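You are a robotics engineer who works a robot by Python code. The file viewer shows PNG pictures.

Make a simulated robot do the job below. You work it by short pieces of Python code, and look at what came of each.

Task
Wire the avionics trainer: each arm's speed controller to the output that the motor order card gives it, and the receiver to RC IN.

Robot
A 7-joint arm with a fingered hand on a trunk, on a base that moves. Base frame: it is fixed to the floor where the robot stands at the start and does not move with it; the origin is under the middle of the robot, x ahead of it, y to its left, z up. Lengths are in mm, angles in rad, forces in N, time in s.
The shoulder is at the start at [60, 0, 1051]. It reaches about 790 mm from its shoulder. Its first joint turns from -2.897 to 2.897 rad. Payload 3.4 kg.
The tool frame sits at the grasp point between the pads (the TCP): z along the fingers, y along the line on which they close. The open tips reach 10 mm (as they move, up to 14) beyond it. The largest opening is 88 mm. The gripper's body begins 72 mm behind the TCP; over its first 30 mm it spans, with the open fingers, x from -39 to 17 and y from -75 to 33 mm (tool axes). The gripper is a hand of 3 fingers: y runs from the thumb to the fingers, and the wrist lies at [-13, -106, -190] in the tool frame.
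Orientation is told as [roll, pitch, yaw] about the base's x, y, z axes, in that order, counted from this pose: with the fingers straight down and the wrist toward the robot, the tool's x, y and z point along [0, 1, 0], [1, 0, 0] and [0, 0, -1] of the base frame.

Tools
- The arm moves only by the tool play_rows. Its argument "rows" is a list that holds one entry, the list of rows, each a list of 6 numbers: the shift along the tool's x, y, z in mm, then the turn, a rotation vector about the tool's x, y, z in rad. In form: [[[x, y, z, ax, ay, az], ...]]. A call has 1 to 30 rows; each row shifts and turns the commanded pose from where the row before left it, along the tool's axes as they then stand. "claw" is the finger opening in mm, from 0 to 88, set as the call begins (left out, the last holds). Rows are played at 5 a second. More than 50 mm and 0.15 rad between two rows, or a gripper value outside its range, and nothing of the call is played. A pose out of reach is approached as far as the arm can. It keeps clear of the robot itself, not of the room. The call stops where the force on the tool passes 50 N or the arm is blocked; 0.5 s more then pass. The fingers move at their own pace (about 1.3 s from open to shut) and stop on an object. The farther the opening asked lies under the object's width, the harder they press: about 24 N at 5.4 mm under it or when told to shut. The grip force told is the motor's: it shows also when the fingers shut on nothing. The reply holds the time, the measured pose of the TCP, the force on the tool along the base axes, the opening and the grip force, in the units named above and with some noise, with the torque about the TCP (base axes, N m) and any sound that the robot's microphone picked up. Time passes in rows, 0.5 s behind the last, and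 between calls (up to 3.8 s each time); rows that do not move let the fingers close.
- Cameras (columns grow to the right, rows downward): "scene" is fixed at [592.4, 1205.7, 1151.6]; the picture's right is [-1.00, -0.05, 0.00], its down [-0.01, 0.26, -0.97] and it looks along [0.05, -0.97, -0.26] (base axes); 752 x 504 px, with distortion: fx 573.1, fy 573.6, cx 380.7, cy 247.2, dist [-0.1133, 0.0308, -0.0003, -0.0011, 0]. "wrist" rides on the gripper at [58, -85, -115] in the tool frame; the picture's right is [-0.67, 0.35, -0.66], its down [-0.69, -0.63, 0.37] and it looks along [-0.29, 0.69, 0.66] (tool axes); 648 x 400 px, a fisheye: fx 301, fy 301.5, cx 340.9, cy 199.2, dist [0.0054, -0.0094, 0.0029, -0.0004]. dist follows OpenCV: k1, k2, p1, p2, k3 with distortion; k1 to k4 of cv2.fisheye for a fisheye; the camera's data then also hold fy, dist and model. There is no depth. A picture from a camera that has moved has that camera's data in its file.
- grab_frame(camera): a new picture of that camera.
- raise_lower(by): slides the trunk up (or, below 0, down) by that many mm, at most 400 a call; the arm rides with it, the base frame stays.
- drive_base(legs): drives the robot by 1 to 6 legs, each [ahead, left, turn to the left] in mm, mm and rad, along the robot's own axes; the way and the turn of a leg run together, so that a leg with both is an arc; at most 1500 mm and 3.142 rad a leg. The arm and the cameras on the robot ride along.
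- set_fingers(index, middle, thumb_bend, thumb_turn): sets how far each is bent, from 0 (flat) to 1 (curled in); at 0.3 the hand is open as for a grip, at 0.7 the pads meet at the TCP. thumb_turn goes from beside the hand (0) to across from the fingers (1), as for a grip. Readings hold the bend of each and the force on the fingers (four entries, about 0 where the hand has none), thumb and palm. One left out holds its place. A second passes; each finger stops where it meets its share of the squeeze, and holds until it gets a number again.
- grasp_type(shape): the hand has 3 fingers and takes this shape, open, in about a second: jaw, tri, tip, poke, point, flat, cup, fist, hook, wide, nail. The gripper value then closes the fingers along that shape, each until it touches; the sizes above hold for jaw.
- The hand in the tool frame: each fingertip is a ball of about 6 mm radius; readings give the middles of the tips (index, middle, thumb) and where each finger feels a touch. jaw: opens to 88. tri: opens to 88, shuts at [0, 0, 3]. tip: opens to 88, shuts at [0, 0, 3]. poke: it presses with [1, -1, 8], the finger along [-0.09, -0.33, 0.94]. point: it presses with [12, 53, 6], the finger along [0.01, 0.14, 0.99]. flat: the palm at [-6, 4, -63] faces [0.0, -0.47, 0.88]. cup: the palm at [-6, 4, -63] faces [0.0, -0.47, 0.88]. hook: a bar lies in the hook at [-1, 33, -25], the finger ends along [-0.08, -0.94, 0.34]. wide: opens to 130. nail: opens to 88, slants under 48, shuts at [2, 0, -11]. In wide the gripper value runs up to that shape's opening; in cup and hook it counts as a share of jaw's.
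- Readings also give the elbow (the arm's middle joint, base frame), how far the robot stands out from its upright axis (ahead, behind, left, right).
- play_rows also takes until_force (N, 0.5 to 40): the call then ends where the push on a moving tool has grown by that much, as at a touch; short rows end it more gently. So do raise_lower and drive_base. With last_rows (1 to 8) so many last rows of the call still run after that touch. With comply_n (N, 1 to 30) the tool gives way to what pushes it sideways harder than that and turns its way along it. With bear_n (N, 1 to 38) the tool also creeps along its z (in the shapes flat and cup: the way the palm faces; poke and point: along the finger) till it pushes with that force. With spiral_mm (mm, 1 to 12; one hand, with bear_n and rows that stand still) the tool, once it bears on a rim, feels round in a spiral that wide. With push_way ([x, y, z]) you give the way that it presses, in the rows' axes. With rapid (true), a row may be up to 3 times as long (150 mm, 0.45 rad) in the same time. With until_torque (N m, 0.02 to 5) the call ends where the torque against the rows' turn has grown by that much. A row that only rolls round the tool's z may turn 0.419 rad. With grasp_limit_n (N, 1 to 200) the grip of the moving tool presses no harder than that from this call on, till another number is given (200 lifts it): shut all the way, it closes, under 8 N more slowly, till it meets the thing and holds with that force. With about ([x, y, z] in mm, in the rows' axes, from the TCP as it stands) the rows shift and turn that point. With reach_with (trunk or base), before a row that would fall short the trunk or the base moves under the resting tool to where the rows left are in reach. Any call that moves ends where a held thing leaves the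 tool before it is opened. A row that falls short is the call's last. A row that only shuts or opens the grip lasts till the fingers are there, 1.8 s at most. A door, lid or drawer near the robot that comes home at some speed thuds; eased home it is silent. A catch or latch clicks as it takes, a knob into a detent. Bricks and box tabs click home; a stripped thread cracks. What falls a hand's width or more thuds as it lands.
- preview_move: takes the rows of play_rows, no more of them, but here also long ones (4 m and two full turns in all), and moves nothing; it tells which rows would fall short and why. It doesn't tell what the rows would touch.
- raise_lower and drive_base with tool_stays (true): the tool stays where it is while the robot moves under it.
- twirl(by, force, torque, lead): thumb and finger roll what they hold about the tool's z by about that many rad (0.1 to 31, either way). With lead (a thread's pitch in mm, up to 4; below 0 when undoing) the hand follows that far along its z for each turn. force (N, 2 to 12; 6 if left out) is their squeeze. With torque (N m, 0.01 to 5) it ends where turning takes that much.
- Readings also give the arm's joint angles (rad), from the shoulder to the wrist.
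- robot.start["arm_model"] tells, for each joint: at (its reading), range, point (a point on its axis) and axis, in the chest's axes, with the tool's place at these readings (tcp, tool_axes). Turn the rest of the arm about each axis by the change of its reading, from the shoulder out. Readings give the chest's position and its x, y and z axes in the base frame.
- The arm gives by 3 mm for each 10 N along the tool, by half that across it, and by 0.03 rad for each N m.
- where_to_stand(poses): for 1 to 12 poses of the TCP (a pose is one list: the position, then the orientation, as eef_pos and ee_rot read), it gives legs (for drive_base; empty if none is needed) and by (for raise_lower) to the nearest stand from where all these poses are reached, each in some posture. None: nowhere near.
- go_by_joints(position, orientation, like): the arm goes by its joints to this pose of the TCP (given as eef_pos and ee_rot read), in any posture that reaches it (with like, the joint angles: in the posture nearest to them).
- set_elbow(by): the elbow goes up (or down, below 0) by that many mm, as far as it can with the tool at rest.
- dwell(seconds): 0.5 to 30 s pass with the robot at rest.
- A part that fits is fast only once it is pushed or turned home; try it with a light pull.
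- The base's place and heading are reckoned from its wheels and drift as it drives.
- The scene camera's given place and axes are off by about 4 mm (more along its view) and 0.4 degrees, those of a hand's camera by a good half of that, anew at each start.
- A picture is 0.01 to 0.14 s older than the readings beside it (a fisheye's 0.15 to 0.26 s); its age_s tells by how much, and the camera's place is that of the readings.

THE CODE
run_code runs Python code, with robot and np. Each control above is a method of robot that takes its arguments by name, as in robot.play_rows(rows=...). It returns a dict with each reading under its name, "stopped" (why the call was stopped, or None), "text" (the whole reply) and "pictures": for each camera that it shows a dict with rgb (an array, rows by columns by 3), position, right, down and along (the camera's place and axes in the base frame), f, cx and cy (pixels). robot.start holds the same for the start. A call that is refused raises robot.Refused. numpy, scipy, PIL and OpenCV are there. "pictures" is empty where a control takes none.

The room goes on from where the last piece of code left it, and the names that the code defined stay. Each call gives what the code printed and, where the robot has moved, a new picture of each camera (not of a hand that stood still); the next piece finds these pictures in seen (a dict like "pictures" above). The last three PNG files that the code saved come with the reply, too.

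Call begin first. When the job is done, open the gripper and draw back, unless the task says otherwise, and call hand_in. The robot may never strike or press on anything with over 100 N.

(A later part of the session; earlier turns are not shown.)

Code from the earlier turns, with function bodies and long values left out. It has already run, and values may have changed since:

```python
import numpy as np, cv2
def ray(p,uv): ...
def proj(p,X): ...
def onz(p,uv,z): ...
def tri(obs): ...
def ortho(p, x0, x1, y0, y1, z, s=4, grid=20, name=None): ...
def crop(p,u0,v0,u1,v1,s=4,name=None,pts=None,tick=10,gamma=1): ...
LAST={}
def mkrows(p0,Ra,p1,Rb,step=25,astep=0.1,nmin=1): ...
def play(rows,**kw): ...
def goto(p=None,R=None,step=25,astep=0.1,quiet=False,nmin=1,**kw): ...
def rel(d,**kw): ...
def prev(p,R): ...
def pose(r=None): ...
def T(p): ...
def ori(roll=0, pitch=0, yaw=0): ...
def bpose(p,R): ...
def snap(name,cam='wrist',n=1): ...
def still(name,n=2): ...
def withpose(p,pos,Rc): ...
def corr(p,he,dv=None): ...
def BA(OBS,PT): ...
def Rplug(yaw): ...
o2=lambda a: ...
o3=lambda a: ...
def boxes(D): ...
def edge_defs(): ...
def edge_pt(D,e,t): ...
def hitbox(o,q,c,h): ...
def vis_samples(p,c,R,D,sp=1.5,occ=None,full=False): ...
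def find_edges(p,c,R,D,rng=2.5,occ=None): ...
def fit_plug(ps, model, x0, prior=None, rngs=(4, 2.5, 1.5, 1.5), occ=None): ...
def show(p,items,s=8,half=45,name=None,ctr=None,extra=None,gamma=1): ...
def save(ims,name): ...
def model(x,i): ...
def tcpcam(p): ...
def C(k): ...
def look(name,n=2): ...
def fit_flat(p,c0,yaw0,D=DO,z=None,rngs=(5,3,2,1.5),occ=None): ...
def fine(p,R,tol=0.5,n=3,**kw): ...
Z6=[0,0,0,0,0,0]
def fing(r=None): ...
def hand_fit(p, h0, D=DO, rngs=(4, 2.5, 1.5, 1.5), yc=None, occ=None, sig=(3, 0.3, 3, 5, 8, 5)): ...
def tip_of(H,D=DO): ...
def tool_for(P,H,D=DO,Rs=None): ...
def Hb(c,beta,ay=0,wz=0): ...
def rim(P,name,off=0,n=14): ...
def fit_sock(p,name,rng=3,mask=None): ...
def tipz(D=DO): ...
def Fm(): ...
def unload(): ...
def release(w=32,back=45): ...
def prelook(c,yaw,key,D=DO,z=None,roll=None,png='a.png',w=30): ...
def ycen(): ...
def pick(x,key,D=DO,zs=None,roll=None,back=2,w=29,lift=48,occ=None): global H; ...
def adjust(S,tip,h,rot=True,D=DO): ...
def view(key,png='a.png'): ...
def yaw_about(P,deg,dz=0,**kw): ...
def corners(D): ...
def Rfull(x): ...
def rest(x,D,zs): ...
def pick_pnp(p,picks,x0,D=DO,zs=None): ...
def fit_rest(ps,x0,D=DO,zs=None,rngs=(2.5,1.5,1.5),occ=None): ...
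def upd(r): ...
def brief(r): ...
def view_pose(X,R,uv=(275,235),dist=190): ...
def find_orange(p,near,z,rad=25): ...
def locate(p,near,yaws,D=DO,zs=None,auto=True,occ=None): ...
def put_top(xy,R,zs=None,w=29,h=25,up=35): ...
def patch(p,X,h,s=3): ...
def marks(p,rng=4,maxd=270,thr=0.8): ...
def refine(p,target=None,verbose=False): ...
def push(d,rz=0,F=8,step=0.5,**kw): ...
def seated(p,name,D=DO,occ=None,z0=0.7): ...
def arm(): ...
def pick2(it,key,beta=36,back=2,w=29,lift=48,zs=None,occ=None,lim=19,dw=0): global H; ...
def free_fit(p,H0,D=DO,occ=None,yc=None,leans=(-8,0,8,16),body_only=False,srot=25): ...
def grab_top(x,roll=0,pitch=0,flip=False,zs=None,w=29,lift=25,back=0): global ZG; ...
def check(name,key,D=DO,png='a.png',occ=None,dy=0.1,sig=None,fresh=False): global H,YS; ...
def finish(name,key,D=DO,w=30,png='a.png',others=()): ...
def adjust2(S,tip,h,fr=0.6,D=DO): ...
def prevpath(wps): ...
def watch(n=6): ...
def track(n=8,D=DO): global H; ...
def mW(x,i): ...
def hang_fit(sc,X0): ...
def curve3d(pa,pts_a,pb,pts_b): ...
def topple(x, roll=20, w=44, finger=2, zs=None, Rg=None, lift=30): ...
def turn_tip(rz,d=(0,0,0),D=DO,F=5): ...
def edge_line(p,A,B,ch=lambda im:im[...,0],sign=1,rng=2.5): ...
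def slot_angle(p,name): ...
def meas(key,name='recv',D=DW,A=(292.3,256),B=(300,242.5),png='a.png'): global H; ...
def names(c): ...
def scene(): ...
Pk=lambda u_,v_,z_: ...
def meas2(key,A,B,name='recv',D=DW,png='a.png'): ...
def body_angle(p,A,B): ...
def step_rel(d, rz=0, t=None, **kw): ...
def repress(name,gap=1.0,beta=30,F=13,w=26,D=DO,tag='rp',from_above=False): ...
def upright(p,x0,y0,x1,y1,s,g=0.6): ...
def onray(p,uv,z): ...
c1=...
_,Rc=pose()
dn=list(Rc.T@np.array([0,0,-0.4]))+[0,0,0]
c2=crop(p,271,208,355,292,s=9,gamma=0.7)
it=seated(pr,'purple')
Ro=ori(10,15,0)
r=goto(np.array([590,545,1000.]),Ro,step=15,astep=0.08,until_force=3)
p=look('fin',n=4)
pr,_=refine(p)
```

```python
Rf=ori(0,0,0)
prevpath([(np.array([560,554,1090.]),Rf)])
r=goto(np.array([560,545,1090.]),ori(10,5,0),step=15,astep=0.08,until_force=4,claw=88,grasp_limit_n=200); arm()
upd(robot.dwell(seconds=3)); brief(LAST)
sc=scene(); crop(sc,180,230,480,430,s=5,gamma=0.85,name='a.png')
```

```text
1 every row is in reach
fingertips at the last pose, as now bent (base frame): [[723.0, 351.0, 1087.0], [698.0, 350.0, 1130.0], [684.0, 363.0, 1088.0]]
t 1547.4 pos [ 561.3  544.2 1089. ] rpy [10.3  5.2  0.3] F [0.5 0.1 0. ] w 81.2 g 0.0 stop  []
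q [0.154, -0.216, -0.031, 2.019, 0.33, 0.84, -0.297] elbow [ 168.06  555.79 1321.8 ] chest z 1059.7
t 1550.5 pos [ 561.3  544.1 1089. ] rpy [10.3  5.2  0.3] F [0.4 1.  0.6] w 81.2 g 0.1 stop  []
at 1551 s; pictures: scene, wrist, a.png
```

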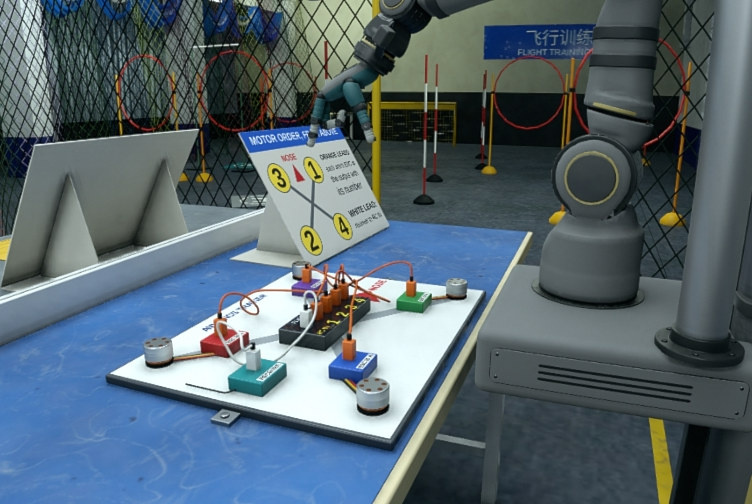

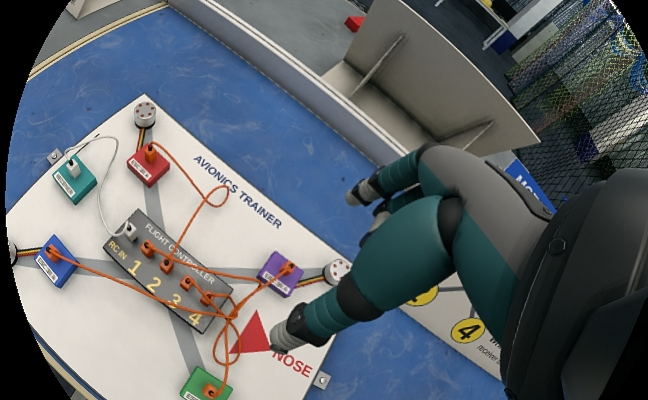

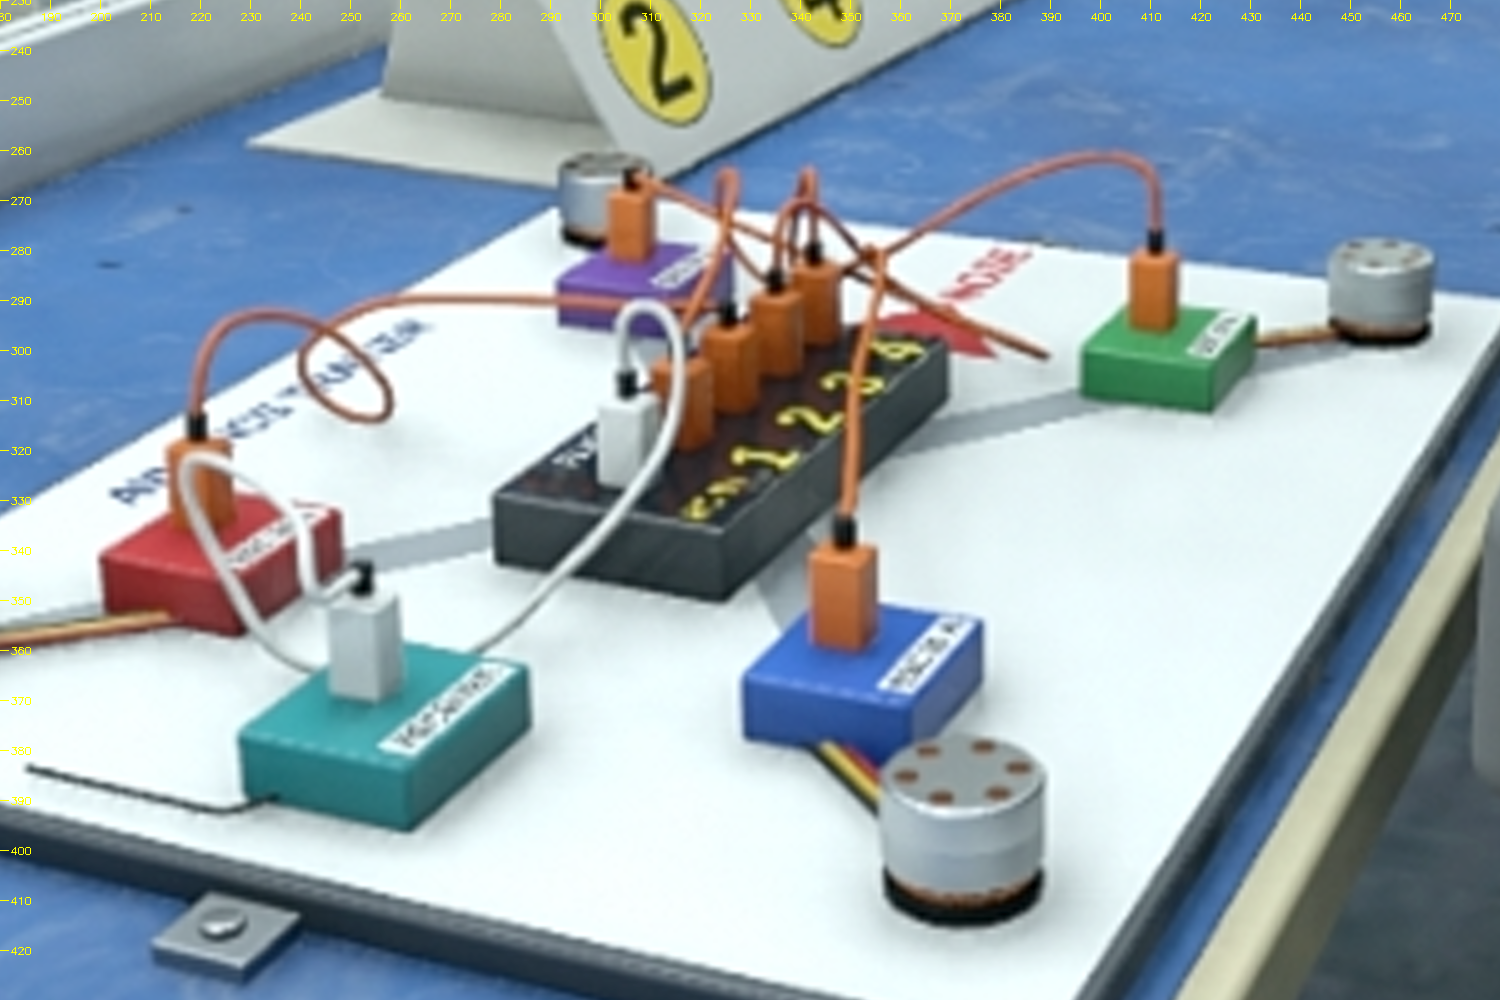

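Request:
hand_in()

```text
Handed in.
```

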